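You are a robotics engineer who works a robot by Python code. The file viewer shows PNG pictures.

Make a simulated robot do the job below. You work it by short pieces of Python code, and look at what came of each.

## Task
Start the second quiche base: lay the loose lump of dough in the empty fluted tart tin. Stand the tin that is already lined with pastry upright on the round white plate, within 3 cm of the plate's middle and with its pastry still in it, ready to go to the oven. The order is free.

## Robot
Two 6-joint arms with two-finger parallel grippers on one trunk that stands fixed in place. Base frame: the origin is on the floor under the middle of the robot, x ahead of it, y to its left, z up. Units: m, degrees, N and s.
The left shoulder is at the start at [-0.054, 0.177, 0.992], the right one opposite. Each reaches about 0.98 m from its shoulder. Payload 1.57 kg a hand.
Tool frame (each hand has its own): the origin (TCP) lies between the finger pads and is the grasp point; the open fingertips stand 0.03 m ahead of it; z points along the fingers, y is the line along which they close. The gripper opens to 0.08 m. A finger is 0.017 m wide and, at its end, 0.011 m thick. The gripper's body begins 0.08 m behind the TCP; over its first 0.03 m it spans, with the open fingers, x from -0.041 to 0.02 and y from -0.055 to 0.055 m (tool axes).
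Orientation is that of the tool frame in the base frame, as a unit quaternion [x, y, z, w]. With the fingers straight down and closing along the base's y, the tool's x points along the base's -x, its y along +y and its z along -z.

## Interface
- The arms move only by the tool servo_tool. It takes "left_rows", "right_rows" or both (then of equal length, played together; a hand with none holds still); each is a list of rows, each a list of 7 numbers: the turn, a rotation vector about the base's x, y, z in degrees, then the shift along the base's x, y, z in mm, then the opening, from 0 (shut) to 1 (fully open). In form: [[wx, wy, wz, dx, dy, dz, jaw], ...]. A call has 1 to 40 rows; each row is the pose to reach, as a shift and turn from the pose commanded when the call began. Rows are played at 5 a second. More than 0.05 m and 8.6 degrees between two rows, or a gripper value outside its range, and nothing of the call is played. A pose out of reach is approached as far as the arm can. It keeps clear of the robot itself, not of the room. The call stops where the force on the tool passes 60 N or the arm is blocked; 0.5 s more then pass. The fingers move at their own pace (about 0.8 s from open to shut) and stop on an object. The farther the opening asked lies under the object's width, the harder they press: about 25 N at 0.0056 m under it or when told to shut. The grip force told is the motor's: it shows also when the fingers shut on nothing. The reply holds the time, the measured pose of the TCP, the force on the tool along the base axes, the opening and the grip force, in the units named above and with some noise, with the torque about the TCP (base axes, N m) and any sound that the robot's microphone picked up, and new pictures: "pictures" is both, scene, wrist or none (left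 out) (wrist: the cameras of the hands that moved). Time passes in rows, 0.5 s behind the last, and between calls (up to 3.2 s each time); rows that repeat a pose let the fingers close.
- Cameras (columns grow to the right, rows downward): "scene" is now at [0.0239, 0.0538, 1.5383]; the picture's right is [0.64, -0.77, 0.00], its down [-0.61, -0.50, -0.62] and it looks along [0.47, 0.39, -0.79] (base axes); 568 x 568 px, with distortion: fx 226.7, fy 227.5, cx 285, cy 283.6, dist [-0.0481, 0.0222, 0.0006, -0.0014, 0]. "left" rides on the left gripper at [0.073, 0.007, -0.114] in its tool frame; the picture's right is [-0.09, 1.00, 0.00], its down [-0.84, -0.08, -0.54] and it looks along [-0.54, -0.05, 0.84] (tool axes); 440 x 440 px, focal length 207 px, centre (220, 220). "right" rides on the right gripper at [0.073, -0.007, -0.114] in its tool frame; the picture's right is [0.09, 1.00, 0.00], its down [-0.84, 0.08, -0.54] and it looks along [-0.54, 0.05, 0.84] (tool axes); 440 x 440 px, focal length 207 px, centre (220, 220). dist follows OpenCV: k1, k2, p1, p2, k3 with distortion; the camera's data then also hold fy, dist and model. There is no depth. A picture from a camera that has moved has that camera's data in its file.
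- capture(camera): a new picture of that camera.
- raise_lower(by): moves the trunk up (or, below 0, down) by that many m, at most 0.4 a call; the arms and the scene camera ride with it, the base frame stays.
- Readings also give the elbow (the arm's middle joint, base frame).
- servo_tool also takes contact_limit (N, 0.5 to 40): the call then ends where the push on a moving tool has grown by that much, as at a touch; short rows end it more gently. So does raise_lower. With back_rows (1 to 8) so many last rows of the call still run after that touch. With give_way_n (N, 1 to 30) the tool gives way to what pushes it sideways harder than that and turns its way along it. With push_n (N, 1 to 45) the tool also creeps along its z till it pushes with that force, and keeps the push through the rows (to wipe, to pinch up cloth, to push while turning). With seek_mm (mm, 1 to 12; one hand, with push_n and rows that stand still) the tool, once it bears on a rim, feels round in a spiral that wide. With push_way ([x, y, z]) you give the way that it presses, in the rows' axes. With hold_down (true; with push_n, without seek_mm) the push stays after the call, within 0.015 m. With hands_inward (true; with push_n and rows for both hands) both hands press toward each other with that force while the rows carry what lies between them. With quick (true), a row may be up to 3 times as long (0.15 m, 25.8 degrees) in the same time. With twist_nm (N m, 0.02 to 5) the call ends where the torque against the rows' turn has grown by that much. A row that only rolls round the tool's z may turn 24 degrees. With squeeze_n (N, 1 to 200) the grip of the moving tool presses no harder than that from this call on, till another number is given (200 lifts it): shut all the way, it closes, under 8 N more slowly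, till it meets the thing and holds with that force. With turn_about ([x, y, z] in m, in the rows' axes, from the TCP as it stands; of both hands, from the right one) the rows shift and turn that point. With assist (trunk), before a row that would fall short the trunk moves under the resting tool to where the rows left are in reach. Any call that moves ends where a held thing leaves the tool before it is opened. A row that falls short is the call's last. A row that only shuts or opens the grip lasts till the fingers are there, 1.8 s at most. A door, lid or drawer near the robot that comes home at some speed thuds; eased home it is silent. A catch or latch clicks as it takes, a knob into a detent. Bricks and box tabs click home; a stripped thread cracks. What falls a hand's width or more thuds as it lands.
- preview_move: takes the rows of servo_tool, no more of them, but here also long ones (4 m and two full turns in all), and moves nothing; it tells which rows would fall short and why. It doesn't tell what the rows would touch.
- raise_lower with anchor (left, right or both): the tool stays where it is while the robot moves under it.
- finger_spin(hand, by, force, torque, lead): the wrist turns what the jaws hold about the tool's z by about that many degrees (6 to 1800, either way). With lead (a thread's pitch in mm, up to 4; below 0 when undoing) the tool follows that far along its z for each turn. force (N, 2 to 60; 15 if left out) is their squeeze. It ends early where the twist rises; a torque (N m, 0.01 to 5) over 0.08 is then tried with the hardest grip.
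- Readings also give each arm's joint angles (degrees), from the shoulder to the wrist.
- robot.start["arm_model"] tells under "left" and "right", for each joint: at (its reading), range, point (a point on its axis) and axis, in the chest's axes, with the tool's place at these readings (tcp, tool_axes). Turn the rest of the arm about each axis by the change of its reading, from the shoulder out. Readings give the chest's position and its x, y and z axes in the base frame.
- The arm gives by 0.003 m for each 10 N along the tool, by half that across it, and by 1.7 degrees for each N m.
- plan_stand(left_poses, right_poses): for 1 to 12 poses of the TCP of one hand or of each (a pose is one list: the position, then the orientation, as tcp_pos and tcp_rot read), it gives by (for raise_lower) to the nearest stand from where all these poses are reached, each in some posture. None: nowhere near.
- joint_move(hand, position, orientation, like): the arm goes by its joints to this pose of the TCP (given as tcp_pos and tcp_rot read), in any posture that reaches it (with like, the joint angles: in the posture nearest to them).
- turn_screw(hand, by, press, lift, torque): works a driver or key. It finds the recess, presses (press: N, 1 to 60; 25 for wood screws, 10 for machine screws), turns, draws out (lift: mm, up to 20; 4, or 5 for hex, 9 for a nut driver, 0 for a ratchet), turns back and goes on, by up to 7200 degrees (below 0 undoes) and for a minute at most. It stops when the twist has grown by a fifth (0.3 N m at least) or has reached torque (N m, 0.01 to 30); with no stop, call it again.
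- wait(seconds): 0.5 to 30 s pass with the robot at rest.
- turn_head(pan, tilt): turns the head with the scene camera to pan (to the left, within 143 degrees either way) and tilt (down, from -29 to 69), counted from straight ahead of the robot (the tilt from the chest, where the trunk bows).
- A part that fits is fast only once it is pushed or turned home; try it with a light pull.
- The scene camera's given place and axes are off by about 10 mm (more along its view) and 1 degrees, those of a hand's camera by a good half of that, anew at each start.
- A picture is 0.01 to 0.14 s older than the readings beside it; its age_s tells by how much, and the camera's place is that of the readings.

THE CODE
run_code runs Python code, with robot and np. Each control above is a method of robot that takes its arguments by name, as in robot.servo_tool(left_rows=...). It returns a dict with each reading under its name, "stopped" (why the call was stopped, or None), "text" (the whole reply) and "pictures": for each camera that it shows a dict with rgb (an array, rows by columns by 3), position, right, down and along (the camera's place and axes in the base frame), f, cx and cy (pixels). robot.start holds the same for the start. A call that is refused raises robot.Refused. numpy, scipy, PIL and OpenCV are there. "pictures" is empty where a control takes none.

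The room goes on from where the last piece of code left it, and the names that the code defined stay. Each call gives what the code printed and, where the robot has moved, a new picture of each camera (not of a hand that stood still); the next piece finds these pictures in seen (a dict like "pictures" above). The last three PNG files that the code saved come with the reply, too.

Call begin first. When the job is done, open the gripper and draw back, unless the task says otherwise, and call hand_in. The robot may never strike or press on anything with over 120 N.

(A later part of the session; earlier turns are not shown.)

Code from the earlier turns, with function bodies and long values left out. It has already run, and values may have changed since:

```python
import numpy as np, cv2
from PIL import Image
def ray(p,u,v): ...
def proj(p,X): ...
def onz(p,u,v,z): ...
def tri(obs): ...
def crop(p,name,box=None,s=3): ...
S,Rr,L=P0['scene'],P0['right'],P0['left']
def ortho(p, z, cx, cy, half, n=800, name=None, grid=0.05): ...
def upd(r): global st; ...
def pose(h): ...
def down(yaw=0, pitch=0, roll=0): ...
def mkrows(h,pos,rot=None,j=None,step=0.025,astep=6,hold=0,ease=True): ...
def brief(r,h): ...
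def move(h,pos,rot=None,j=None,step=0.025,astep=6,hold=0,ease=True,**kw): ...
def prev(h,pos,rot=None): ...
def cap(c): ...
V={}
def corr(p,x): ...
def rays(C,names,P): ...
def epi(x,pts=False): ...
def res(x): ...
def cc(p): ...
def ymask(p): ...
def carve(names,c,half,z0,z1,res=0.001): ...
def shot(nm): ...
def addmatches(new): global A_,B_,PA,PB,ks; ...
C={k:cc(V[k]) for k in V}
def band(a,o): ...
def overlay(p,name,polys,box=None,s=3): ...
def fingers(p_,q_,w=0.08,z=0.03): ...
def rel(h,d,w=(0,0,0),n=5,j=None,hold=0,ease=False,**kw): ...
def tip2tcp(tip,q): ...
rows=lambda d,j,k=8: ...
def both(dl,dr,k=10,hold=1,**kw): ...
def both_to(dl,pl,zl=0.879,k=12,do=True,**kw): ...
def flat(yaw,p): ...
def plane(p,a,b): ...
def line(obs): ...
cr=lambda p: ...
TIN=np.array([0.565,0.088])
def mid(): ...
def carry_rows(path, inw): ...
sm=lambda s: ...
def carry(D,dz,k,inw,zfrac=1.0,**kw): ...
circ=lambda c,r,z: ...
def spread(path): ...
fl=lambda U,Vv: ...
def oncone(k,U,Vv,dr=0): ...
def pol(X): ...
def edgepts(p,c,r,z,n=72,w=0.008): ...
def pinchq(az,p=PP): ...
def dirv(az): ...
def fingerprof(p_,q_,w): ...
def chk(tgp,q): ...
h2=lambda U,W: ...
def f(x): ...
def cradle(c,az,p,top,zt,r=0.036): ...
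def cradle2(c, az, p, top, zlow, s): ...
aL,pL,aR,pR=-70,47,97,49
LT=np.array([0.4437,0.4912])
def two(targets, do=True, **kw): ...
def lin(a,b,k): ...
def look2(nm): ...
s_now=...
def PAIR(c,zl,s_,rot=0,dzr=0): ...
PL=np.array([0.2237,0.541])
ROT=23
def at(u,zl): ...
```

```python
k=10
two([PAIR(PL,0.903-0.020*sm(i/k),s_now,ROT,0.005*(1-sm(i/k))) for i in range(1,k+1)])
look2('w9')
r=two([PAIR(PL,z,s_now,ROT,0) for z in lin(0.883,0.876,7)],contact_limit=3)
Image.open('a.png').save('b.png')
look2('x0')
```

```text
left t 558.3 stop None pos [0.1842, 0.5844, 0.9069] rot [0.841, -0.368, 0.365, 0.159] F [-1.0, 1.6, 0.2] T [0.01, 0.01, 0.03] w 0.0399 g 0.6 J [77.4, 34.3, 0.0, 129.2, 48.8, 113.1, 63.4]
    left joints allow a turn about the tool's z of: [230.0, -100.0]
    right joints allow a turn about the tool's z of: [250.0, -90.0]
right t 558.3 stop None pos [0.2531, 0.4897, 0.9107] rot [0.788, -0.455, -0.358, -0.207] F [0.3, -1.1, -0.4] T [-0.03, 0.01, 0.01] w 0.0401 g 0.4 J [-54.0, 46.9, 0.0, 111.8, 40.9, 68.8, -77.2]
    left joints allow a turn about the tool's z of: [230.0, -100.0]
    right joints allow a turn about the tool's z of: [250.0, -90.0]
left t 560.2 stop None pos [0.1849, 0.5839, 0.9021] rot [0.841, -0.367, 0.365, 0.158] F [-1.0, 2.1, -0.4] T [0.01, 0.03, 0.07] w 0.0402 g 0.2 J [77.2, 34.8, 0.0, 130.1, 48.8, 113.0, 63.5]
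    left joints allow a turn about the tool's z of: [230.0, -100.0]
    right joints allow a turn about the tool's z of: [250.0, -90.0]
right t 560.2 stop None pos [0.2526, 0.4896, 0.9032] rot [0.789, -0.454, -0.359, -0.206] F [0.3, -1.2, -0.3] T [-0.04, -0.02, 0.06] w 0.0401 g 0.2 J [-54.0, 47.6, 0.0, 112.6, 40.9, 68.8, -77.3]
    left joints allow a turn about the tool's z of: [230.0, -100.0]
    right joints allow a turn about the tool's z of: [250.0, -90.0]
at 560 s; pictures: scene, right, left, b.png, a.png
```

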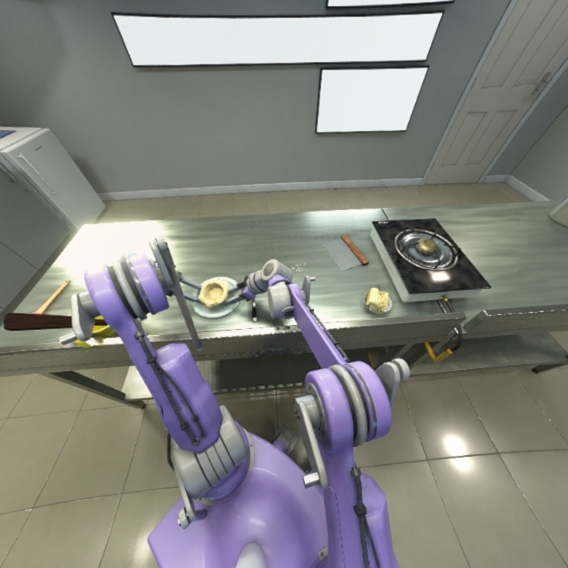

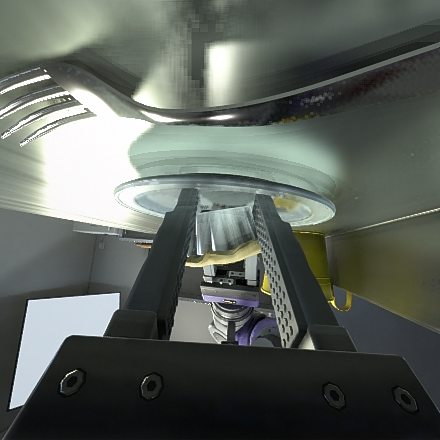

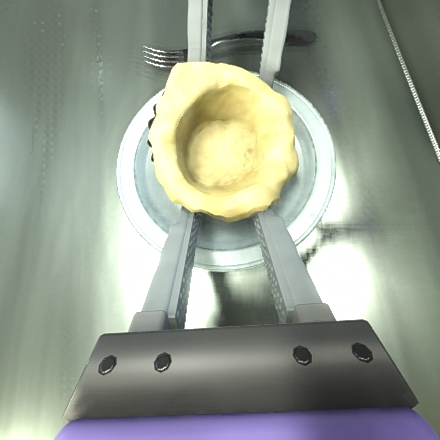

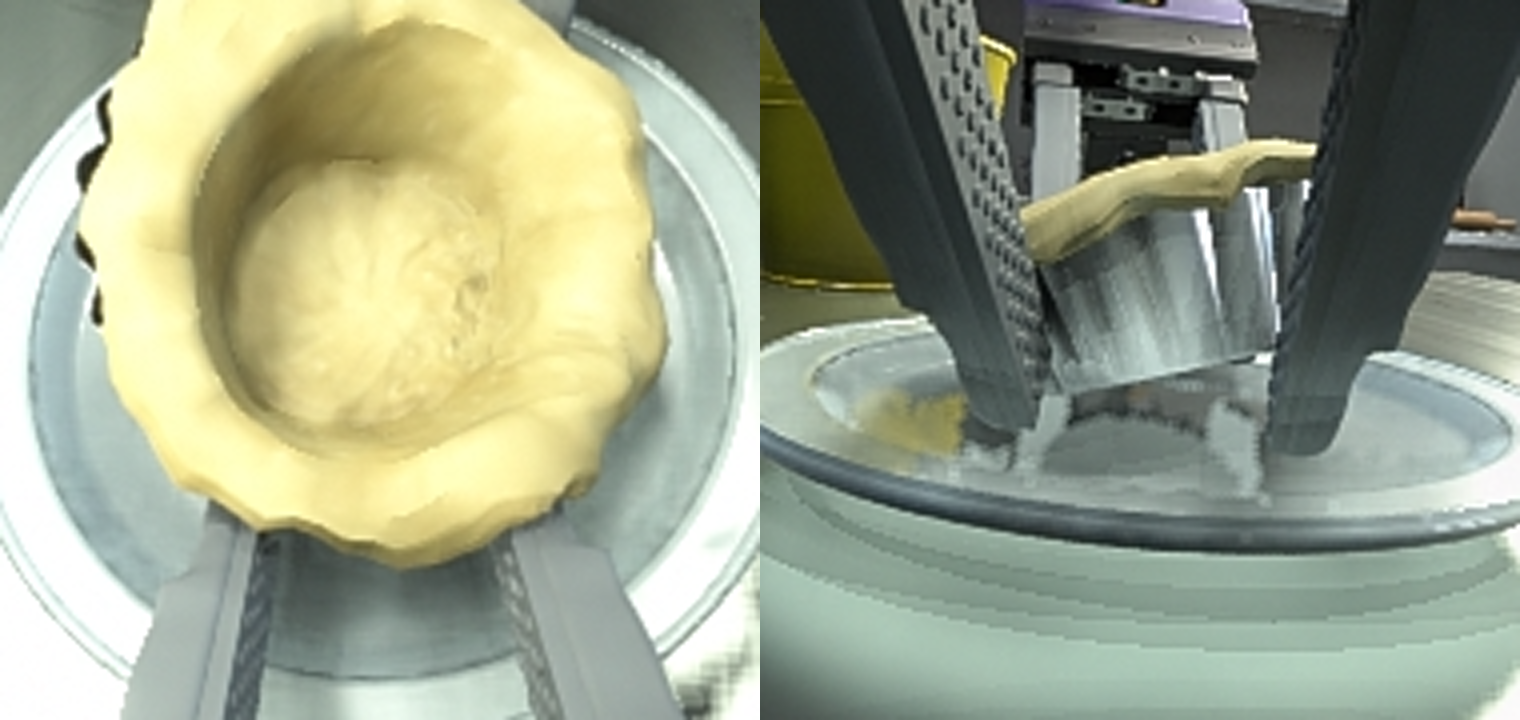

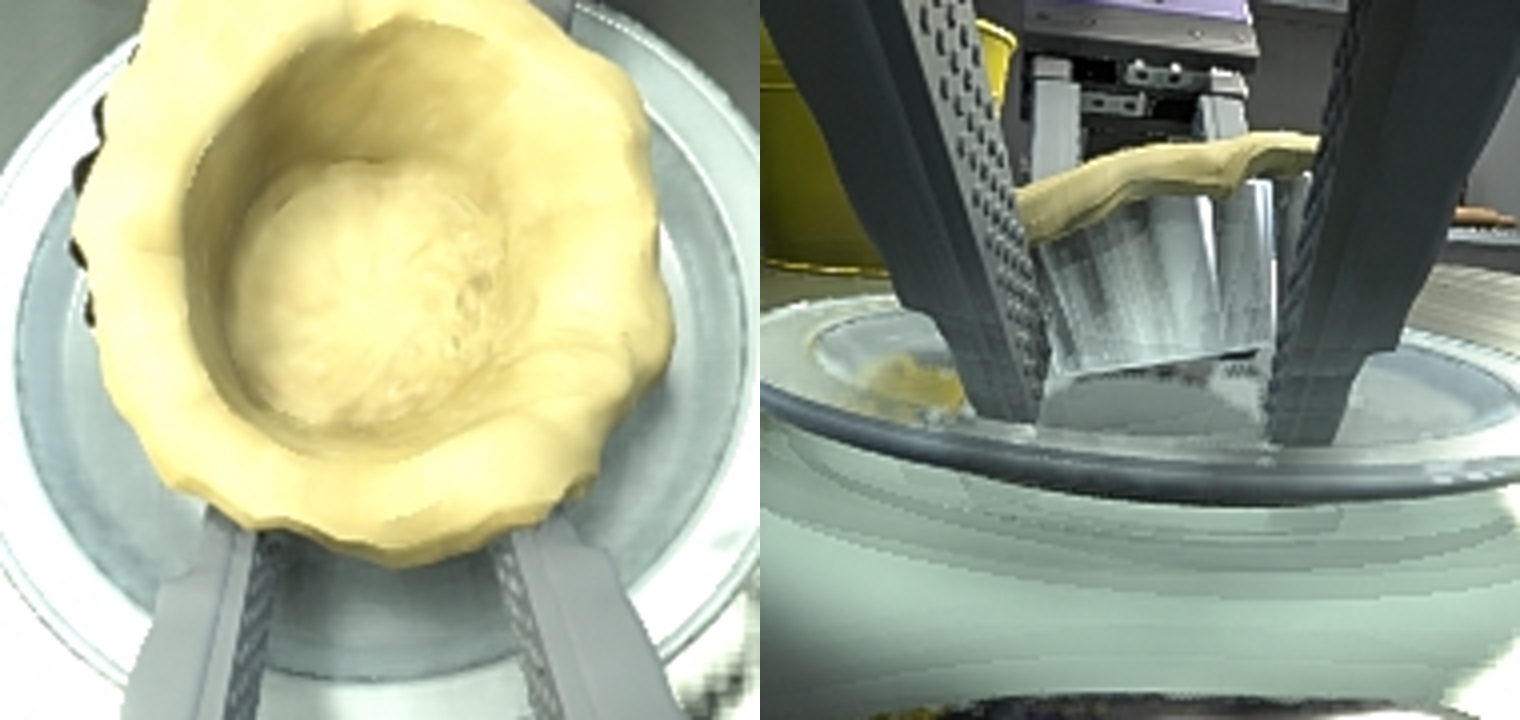

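```python
k=16
r=two([PAIR(PL,0.876+0.002*(i/k)**2,0.031+0.010*i/k,ROT,0) for i in range(1,k+1)])
look2('x1')
```

```text
left t 563.7 stop None pos [0.1777, 0.5902, 0.9034] rot [0.84, -0.367, 0.365, 0.159] F [0.0, 0.2, -0.2] T [-0.03, 0.01, -0.02] w 0.0401 g 0.1 J [78.1, 35.5, 0.0, 129.4, 48.6, 113.7, 62.8]
    left joints allow a turn about the tool's z of: [230.0, -110.0]
    right joints allow a turn about the tool's z of: [250.0, -90.0]
right t 563.7 stop None pos [0.2582, 0.4793, 0.9038] rot [0.788, -0.455, -0.358, -0.207] F [-0.8, 0.1, 1.0] T [0.0, 0.01, 0.03] w 0.0399 g 0.0 J [-53.1, 46.5, 0.0, 113.2, 41.2, 69.3, -77.9]
    left joints allow a turn about the tool's z of: [230.0, -110.0]
    right joints allow a turn about the tool's z of: [250.0, -90.0]
at 564 s; pictures: scene, right, left, a.png
```

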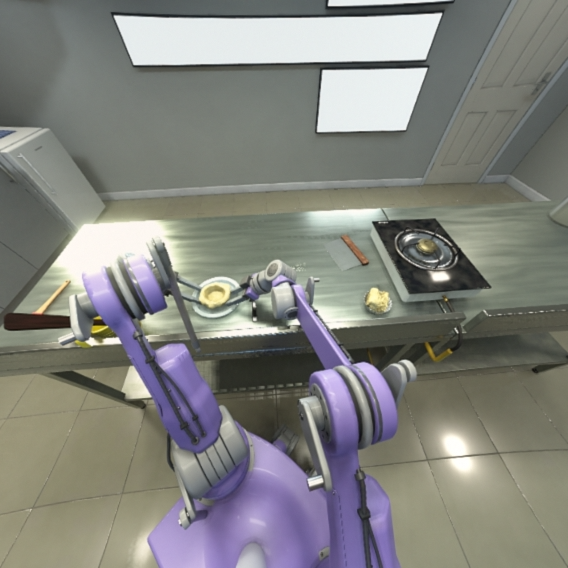

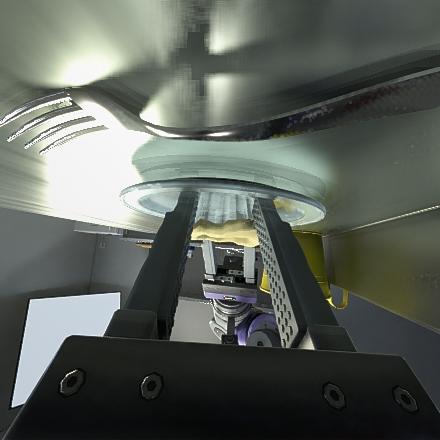

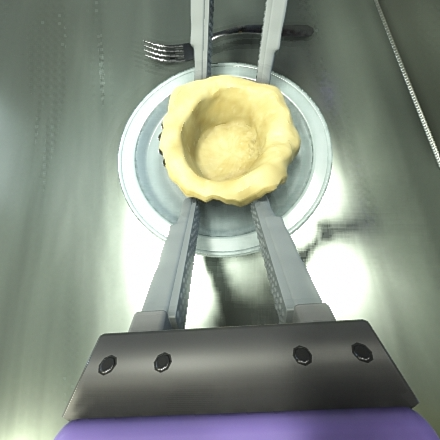

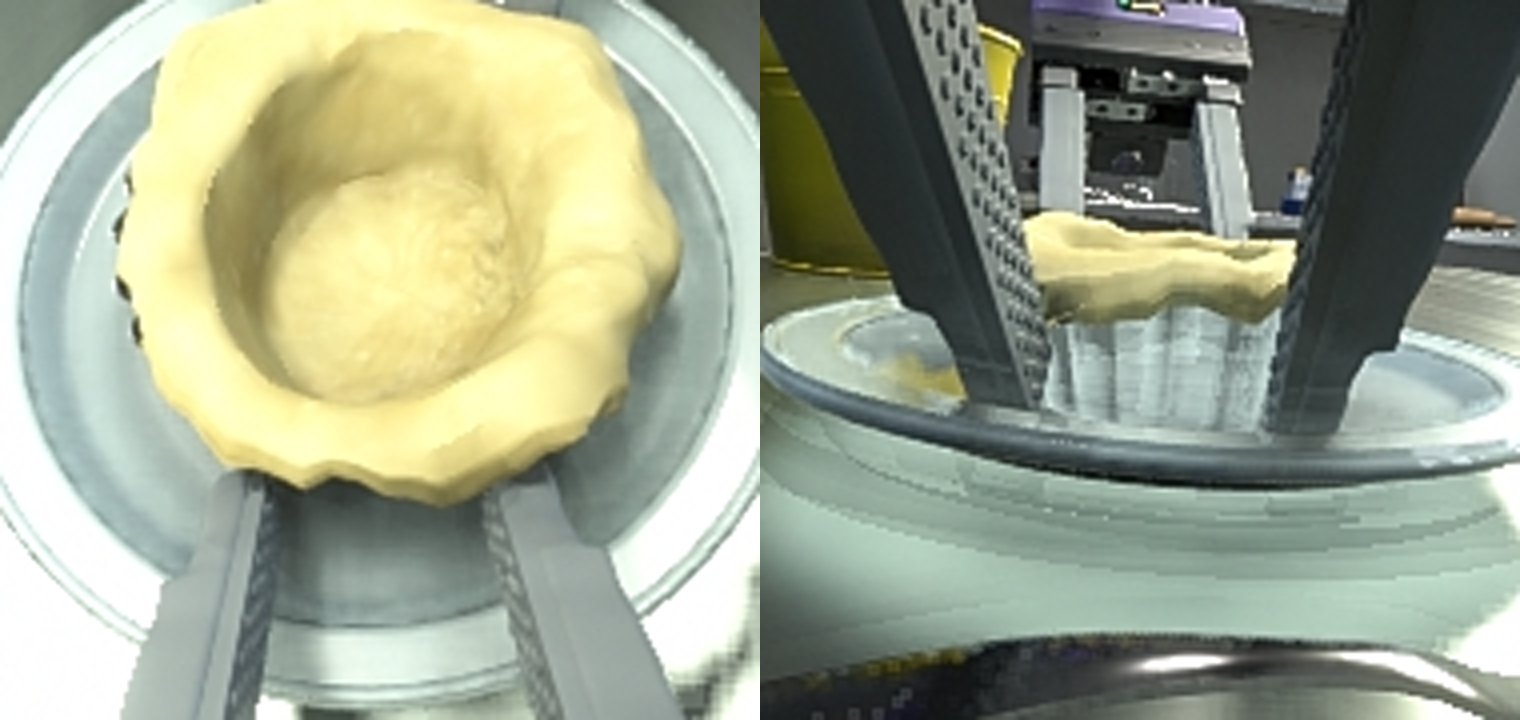

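```python
def OUT(s_,zl,dp=0): return {'left':cradle2(PL,aL+ROT,pL-dp,1,zl+0.0006,s_),'right':cradle2(PL,aR+ROT,pR-dp,0,zl+0.0002,s_)}
T=[OUT(0.041+0.021*i/10,0.878+0.017*i/10,1.0*i/10) for i in range(1,11)]+[OUT(0.062+0.008*sm(i/10),0.895+0.075*sm(i/10),1+14*sm(i/10)) for i in range(1,11)]
two(T,do=False)
r=two(T)
look2('x2')
```

```text
every row is in reach
left t 568.2 stop None pos [0.1595, 0.6085, 1.0003] rot [0.881, -0.384, 0.253, 0.11] F [0.6, 0.3, 0.2] T [0.05, -0.02, 0.0] w 0.0401 g 0.0 J [78.5, 22.2, 0.0, 109.6, 34.8, 106.6, 58.0]
    left joints allow a turn about the tool's z of: [230.0, -110.0]
    right joints allow a turn about the tool's z of: [240.0, -100.0]
right t 568.2 stop None pos [0.2722, 0.4594, 0.9994] rot [0.827, -0.478, -0.255, -0.147] F [-0.2, -0.7, -0.2] T [-0.01, 0.02, 0.02] w 0.0399 g 0.0 J [-55.9, 40.3, 0.0, 93.6, 25.4, 71.8, -70.3]
    left joints allow a turn about the tool's z of: [230.0, -110.0]
    right joints allow a turn about the tool's z of: [240.0, -100.0]
at 568 s; pictures: scene, right, left, a.png
```

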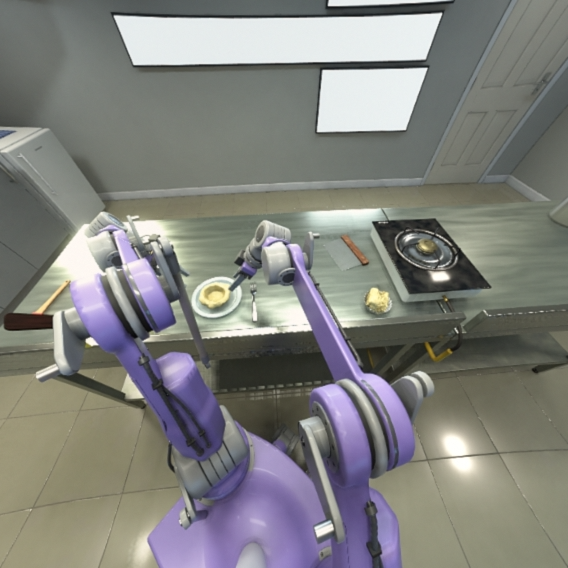

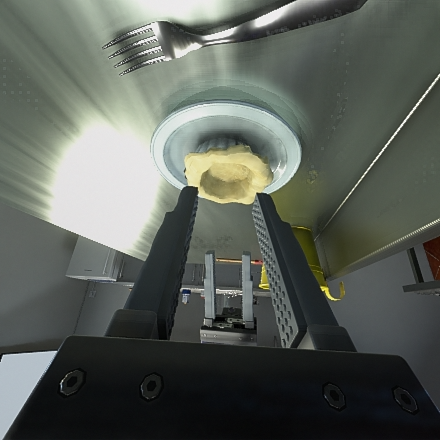

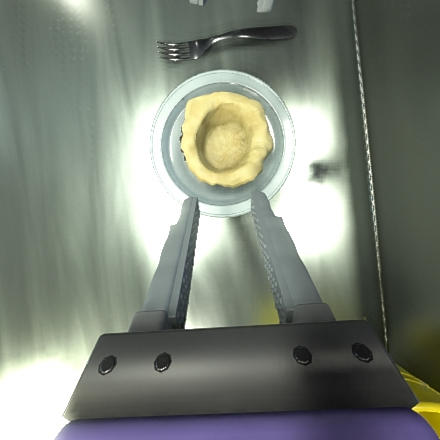

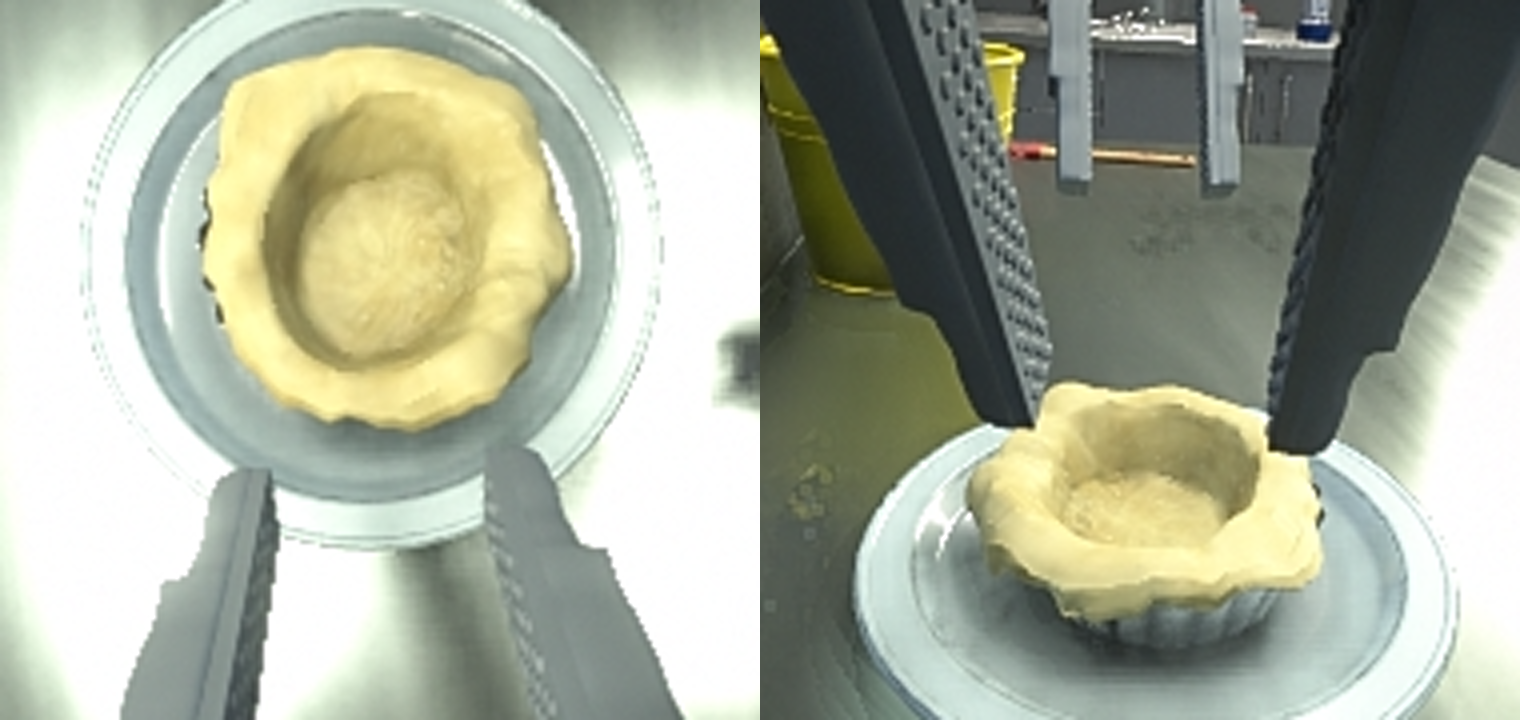

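```python
move('right',[0.36,0.28,1.10],down(100,15),j=1.0,step=0.03)
move('right',[0.40,0.02,1.15],down(60,5),step=0.03)
move('right',[0.30,-0.22,1.19],down(10,0),step=0.03)
move('left',[0.20,0.59,1.06],down(130,5),j=1.0)
move('left',[0.235,0.575,1.04],down(75,0),hold=2);shot('y0')
move('left',[0.29,0.55,1.04],down(15,0),hold=2,astep=8);shot('y1')
move('left',[0.50,0.25,1.08],down(-30,0),step=0.03)
move('left',[0.585,0.04,1.05],down(-60),hold=2);shot('y2')
move('left',[0.40,0.33,1.14],down(0),step=0.03)
move('left',[0.2626,0.378,1.12],down(0),step=0.03)
upd(robot.wait(seconds=5))
shot('y3')
def cen(k,c,z):
    im=ortho(C[k],z,c[0],c[1],0.08,400,grid=None).astype(float)
    m=((im[...,0]-im[...,2]>38)&(im[...,0]>im[...,1]-2)).astype(np.uint8)
    cs,_=cv2.findContours(m,cv2.RETR_EXTERNAL,cv2.CHAIN_APPROX_NONE);mm=cv2.moments(max(cs,key=cv2.contourArea))
    return np.array([c[0]+0.08-mm['m01']/mm['m00']/399*0.16,c[1]+0.08-mm['m10']/mm['m00']/399*0.16])
for k in ('y0','y1'): print(k,'pastry middle',cen(k,PL,0.905).round(4),'off plate middle mm',round(1000*np.linalg.norm(cen(k,PL,0.905)-PL),1))
print('dough middle',cen('y2',TIN,0.91).round(4))
a=[overlay(C[k],None,[(circ(PL,0.0877,0.892),(255,0,0))],(110,20,340,250),2) for k in ('y0','y1')]+[overlay(C['y2'],None,[(circ(TIN,0.0465,0.899),(255,0,0))],(110,20,340,250),2)]
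Image.fromarray(np.hstack(a)).save('a.png')
Image.fromarray(np.hstack([ortho(cc(L),0.88,0.40,0.45,0.28,650,grid=0.05),ortho(C['y3'],0.88,0.40,0.45,0.28,650,grid=0.05)])).save('b.png')
Sn=cap('scene')
Image.fromarray(np.vstack([cv2.resize(np.asarray(p['rgb']).astype(np.uint8)[195:360,0:500],None,fx=2.5,fy=2.5,interpolation=cv2.INTER_CUBIC) for p in (S,Sn)])).save('c.png')
```

```text
right t 571.1 stop None pos [0.3576, 0.2795, 1.0996] rot [0.759, -0.638, -0.102, -0.082] F [-1.7, 0.3, -0.3] T [0.03, 0.02, -0.01] w 0.0799 g 0.1 J [-46.9, 23.4, 0.0, 78.9, 6.5, 75.7, -54.9]
    right joints allow a turn about the tool's z of: [220.0, -110.0]
right t 574.4 stop None pos [0.4023, 0.0197, 1.1509] rot [-0.501, 0.864, 0.019, 0.038] F [0.1, -0.6, 0.8] T [-0.03, 0.02, -0.01] w 0.0799 g 0.0 J [-25.0, 4.4, 0.0, 72.5, -0.9, 78.6, -35.4]
    right joints allow a turn about the tool's z of: [200.0, -130.0]
right t 577.7 stop None pos [0.3003, -0.2195, 1.1889] rot [-0.088, 0.996, 0.003, -0.001] F [0.1, -0.3, 0.7] T [0.04, 0.0, 0.03] w 0.0799 g 0.1 J [8.7, -15.6, 0.0, 65.3, 1.5, 82.1, -18.8]
    right joints allow a turn about the tool's z of: [190.0, -150.0]
left t 580.0 stop None pos [0.2006, 0.5908, 1.058] rot [0.906, -0.422, -0.041, -0.019] F [-0.7, 0.4, 0.4] T [-0.03, 0.03, -0.01] w 0.0804 g 0.0 J [60.7, 7.0, 0.0, 93.8, 2.3, 84.2, 69.6]
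    left joints allow a turn about the tool's z of: [240.0, -100.0]
left t 583.3 stop None pos [0.2346, 0.575, 1.0408] rot [-0.609, 0.793, 0.001, 0.0] F [-0.2, -0.4, -0.1] T [0.03, -0.01, 0.0] w 0.0804 g 0.1 J [58.1, 9.0, 0.0, 95.9, 6.8, 85.6, 16.7]
    left joints allow a turn about the tool's z of: [180.0, -150.0]
left t 586.2 stop None pos [0.2897, 0.5499, 1.0404] rot [-0.132, 0.991, -0.001, 0.0] F [0.6, 0.7, -0.2] T [-0.02, -0.02, 0.01] w 0.0804 g 0.0 J [51.0, 11.0, 0.0, 94.1, 6.4, 85.0, -36.2]
    left joints allow a turn about the tool's z of: [130.0, -200.0]
left t 590.4 stop None pos [0.5004, 0.2498, 1.08] rot [0.26, 0.966, -0.001, 0.0] F [-0.1, -0.5, 0.2] T [0.03, -0.03, 0.0] w 0.0804 g 0.0 J [8.3, 16.8, 0.0, 80.2, 1.2, 82.1, -38.4]
    left joints allow a turn about the tool's z of: [130.0, -210.0]
left t 593.6 stop None pos [0.5863, 0.0399, 1.0506] rot [0.499, 0.866, 0.001, -0.001] F [-0.3, -0.2, 0.4] T [0.0, 0.0, -0.03] w 0.0804 g 0.1 J [-12.9, 37.1, 0.0, 73.0, -1.9, 82.1, -46.9]
    left joints allow a turn about the tool's z of: [120.0, -220.0]
left t 597.6 stop None pos [0.3997, 0.3308, 1.1408] rot [0.002, 1.0, -0.001, 0.002] F [-0.5, -0.8, 0.4] T [-0.05, -0.01, 0.02] w 0.0804 g 0.0 J [21.3, 3.5, 0.0, 74.3, 3.1, 82.1, -21.8]
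    left joints allow a turn about the tool's z of: [150.0, -190.0]
left t 599.6 stop None pos [0.2627, 0.3785, 1.1197] rot [-0.001, 1.0, 0.003, 0.002] F [0.0, -0.1, -0.3] T [0.02, 0.0, -0.02] w 0.0804 g 0.2 J [37.2, -13.7, 0.0, 80.2, 4.9, 83.2, -37.3]
    left joints allow a turn about the tool's z of: [130.0, -210.0]
y0 pastry middle [0.2191 0.5386] off plate middle mm 5.1
y1 pastry middle [0.2215 0.539 ] off plate middle mm 3.0
dough middle [0.5654 0.0927]
at 605 s; pictures: scene, right, left, a.png, b.png, c.png
```

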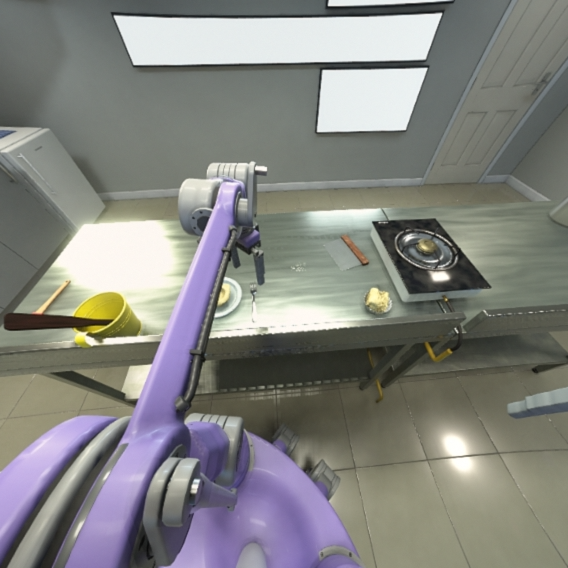

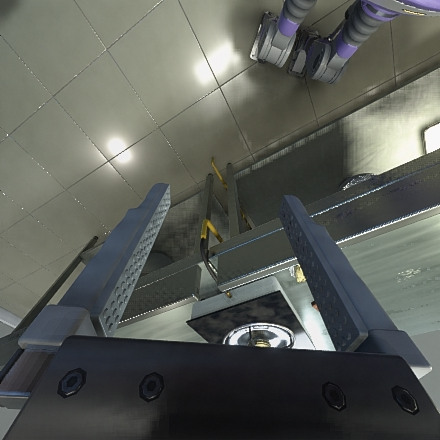

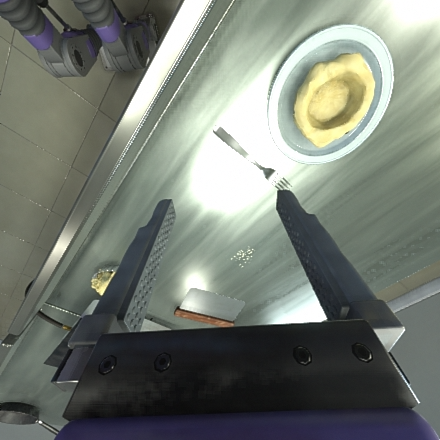

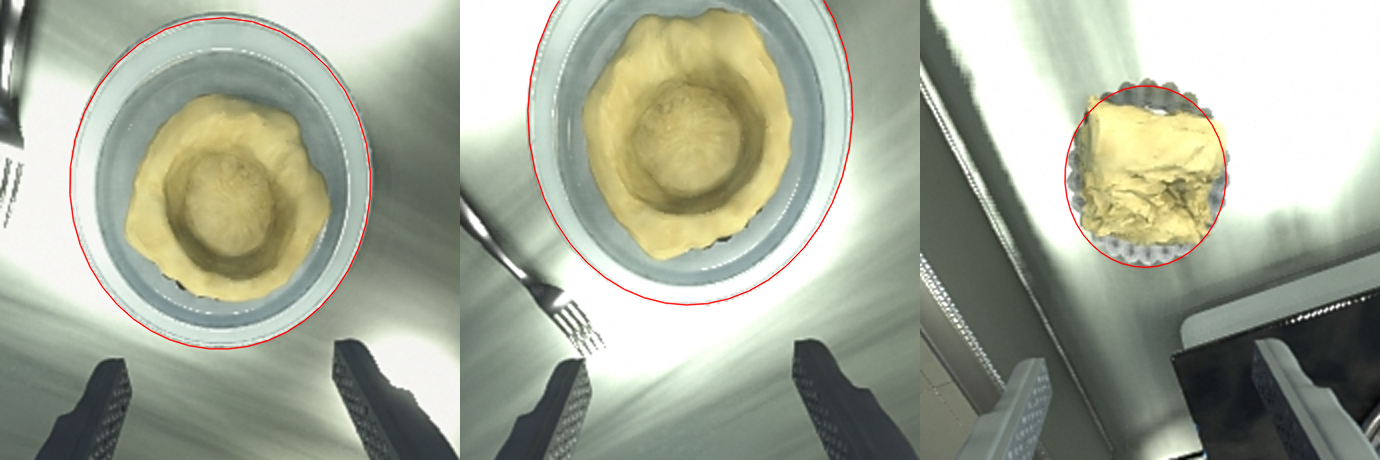

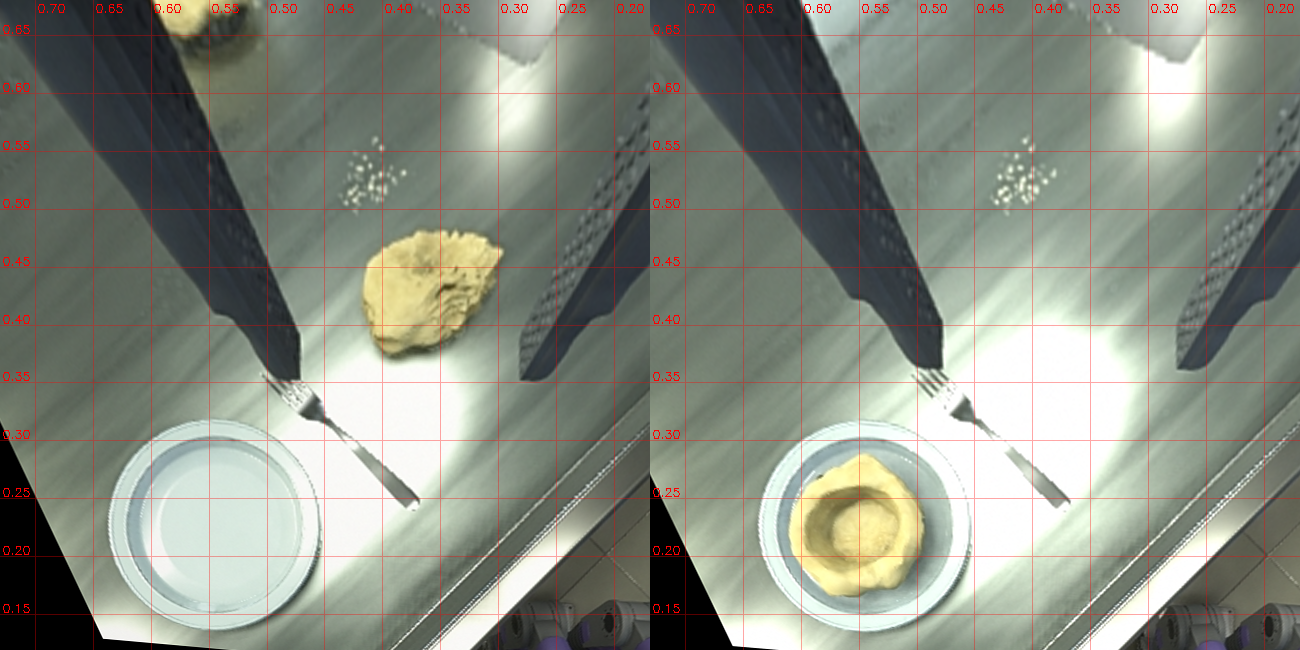

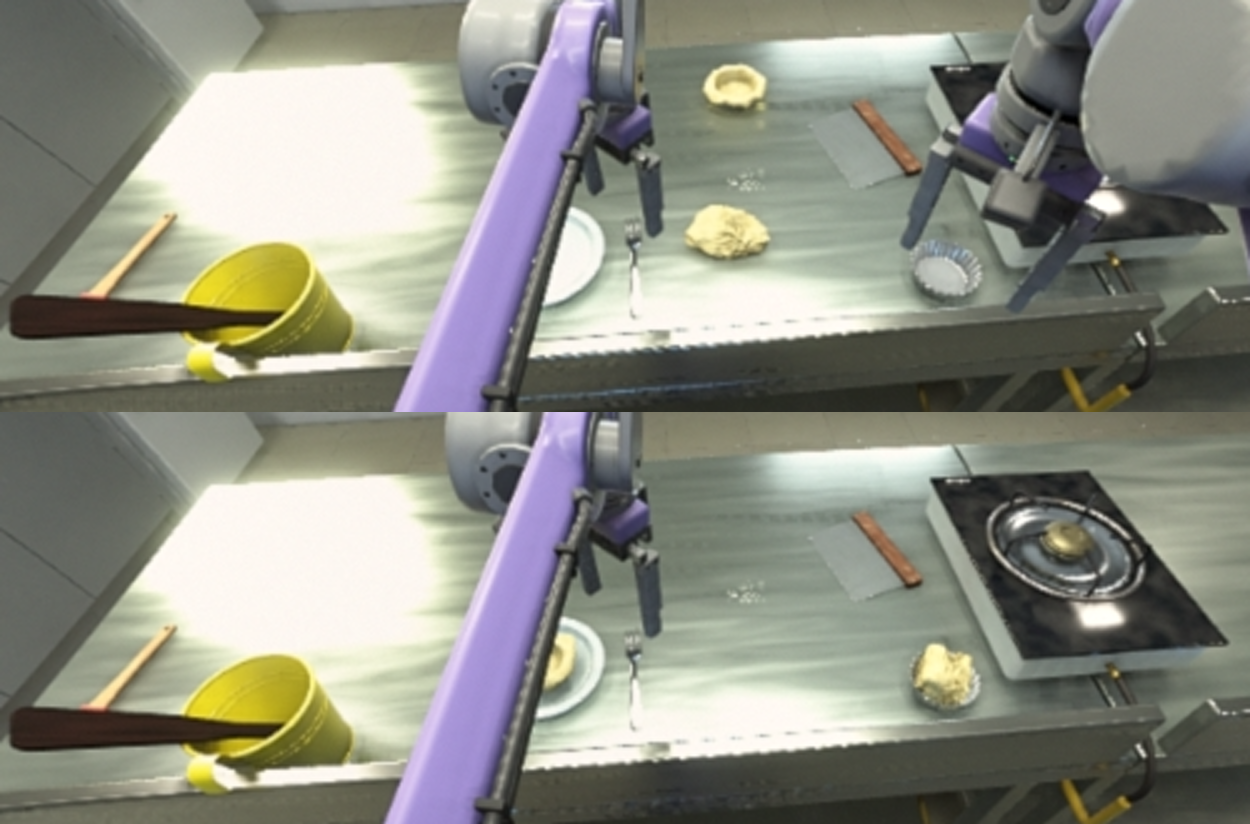

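```python
from PIL import Image
for c in ['scene','left','right']:
    r = robot.capture(camera=c)
    p = r['pictures'][c]
    im = Image.fromarray(np.asarray(p['rgb']).astype('uint8'))
    im.resize((im.width*2, im.height*2), Image.LANCZOS).save(f'final_{c}.png')
print(r['text'])
```

```text
taken
at 605 s; pictures: final_scene.png, final_left.png, final_right.png
```

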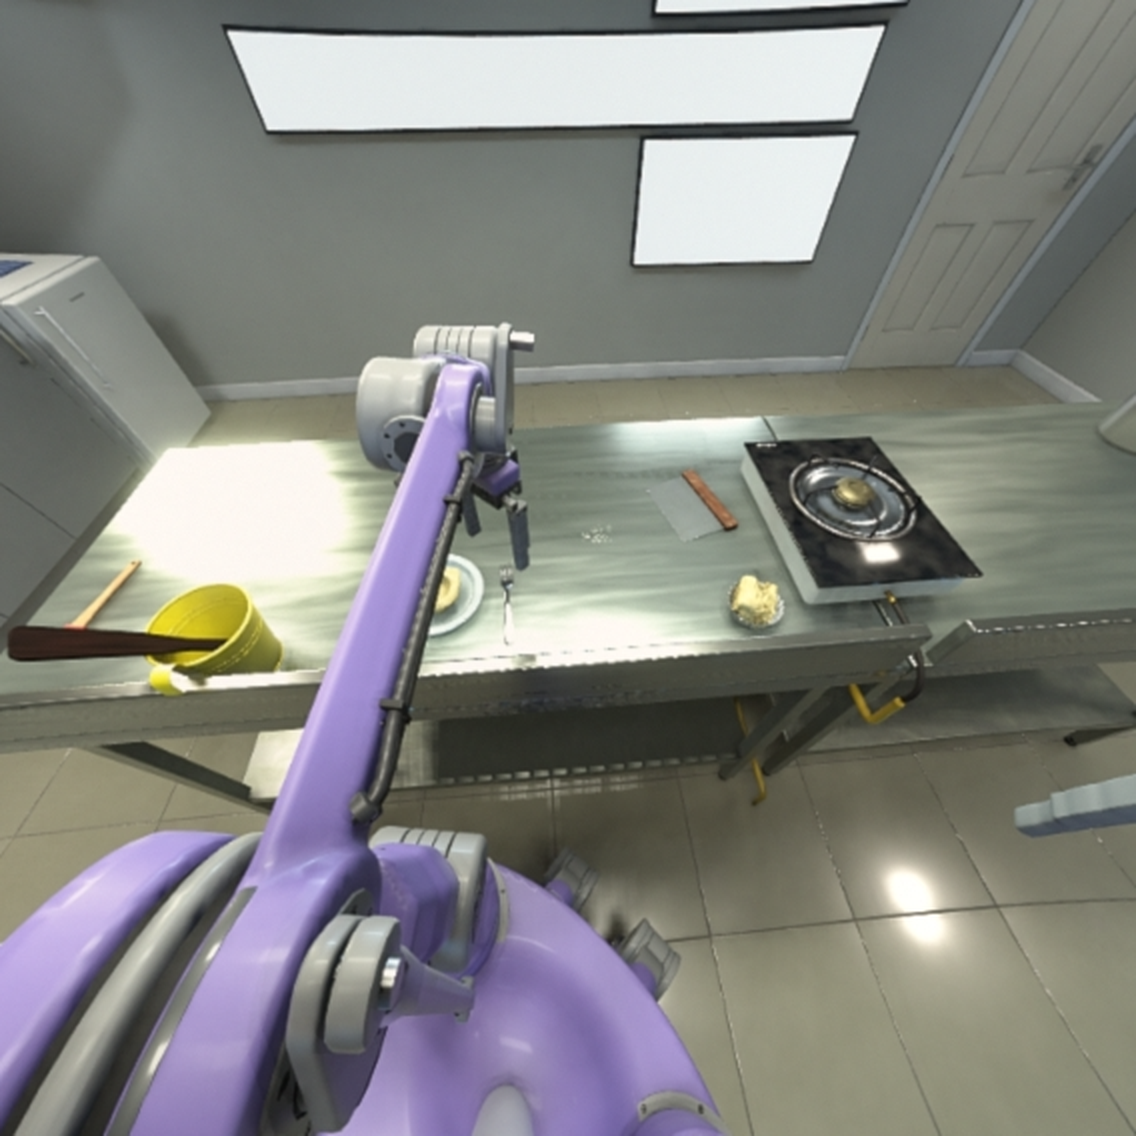

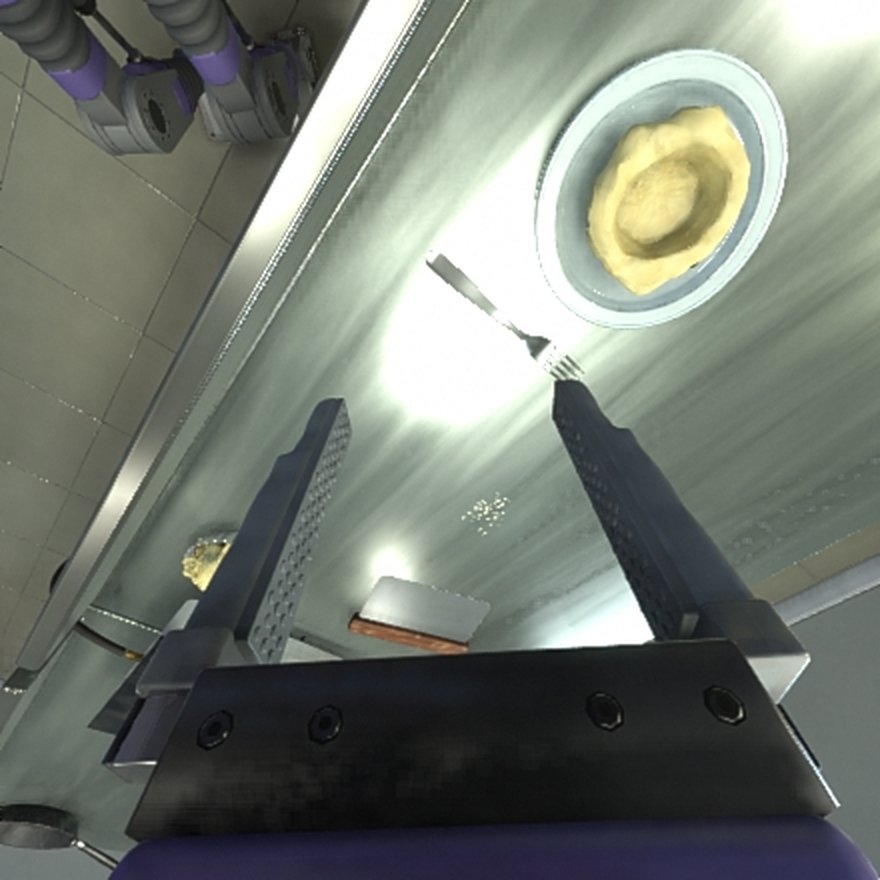

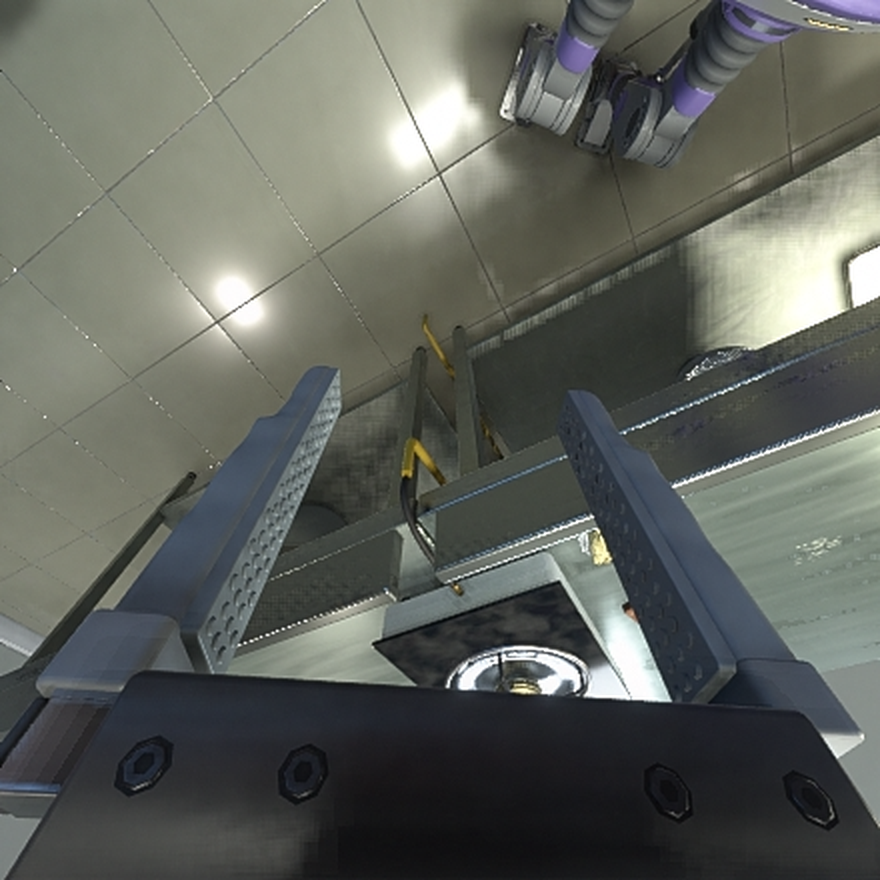

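Request:
hand_in()

```text
Handed in.
```

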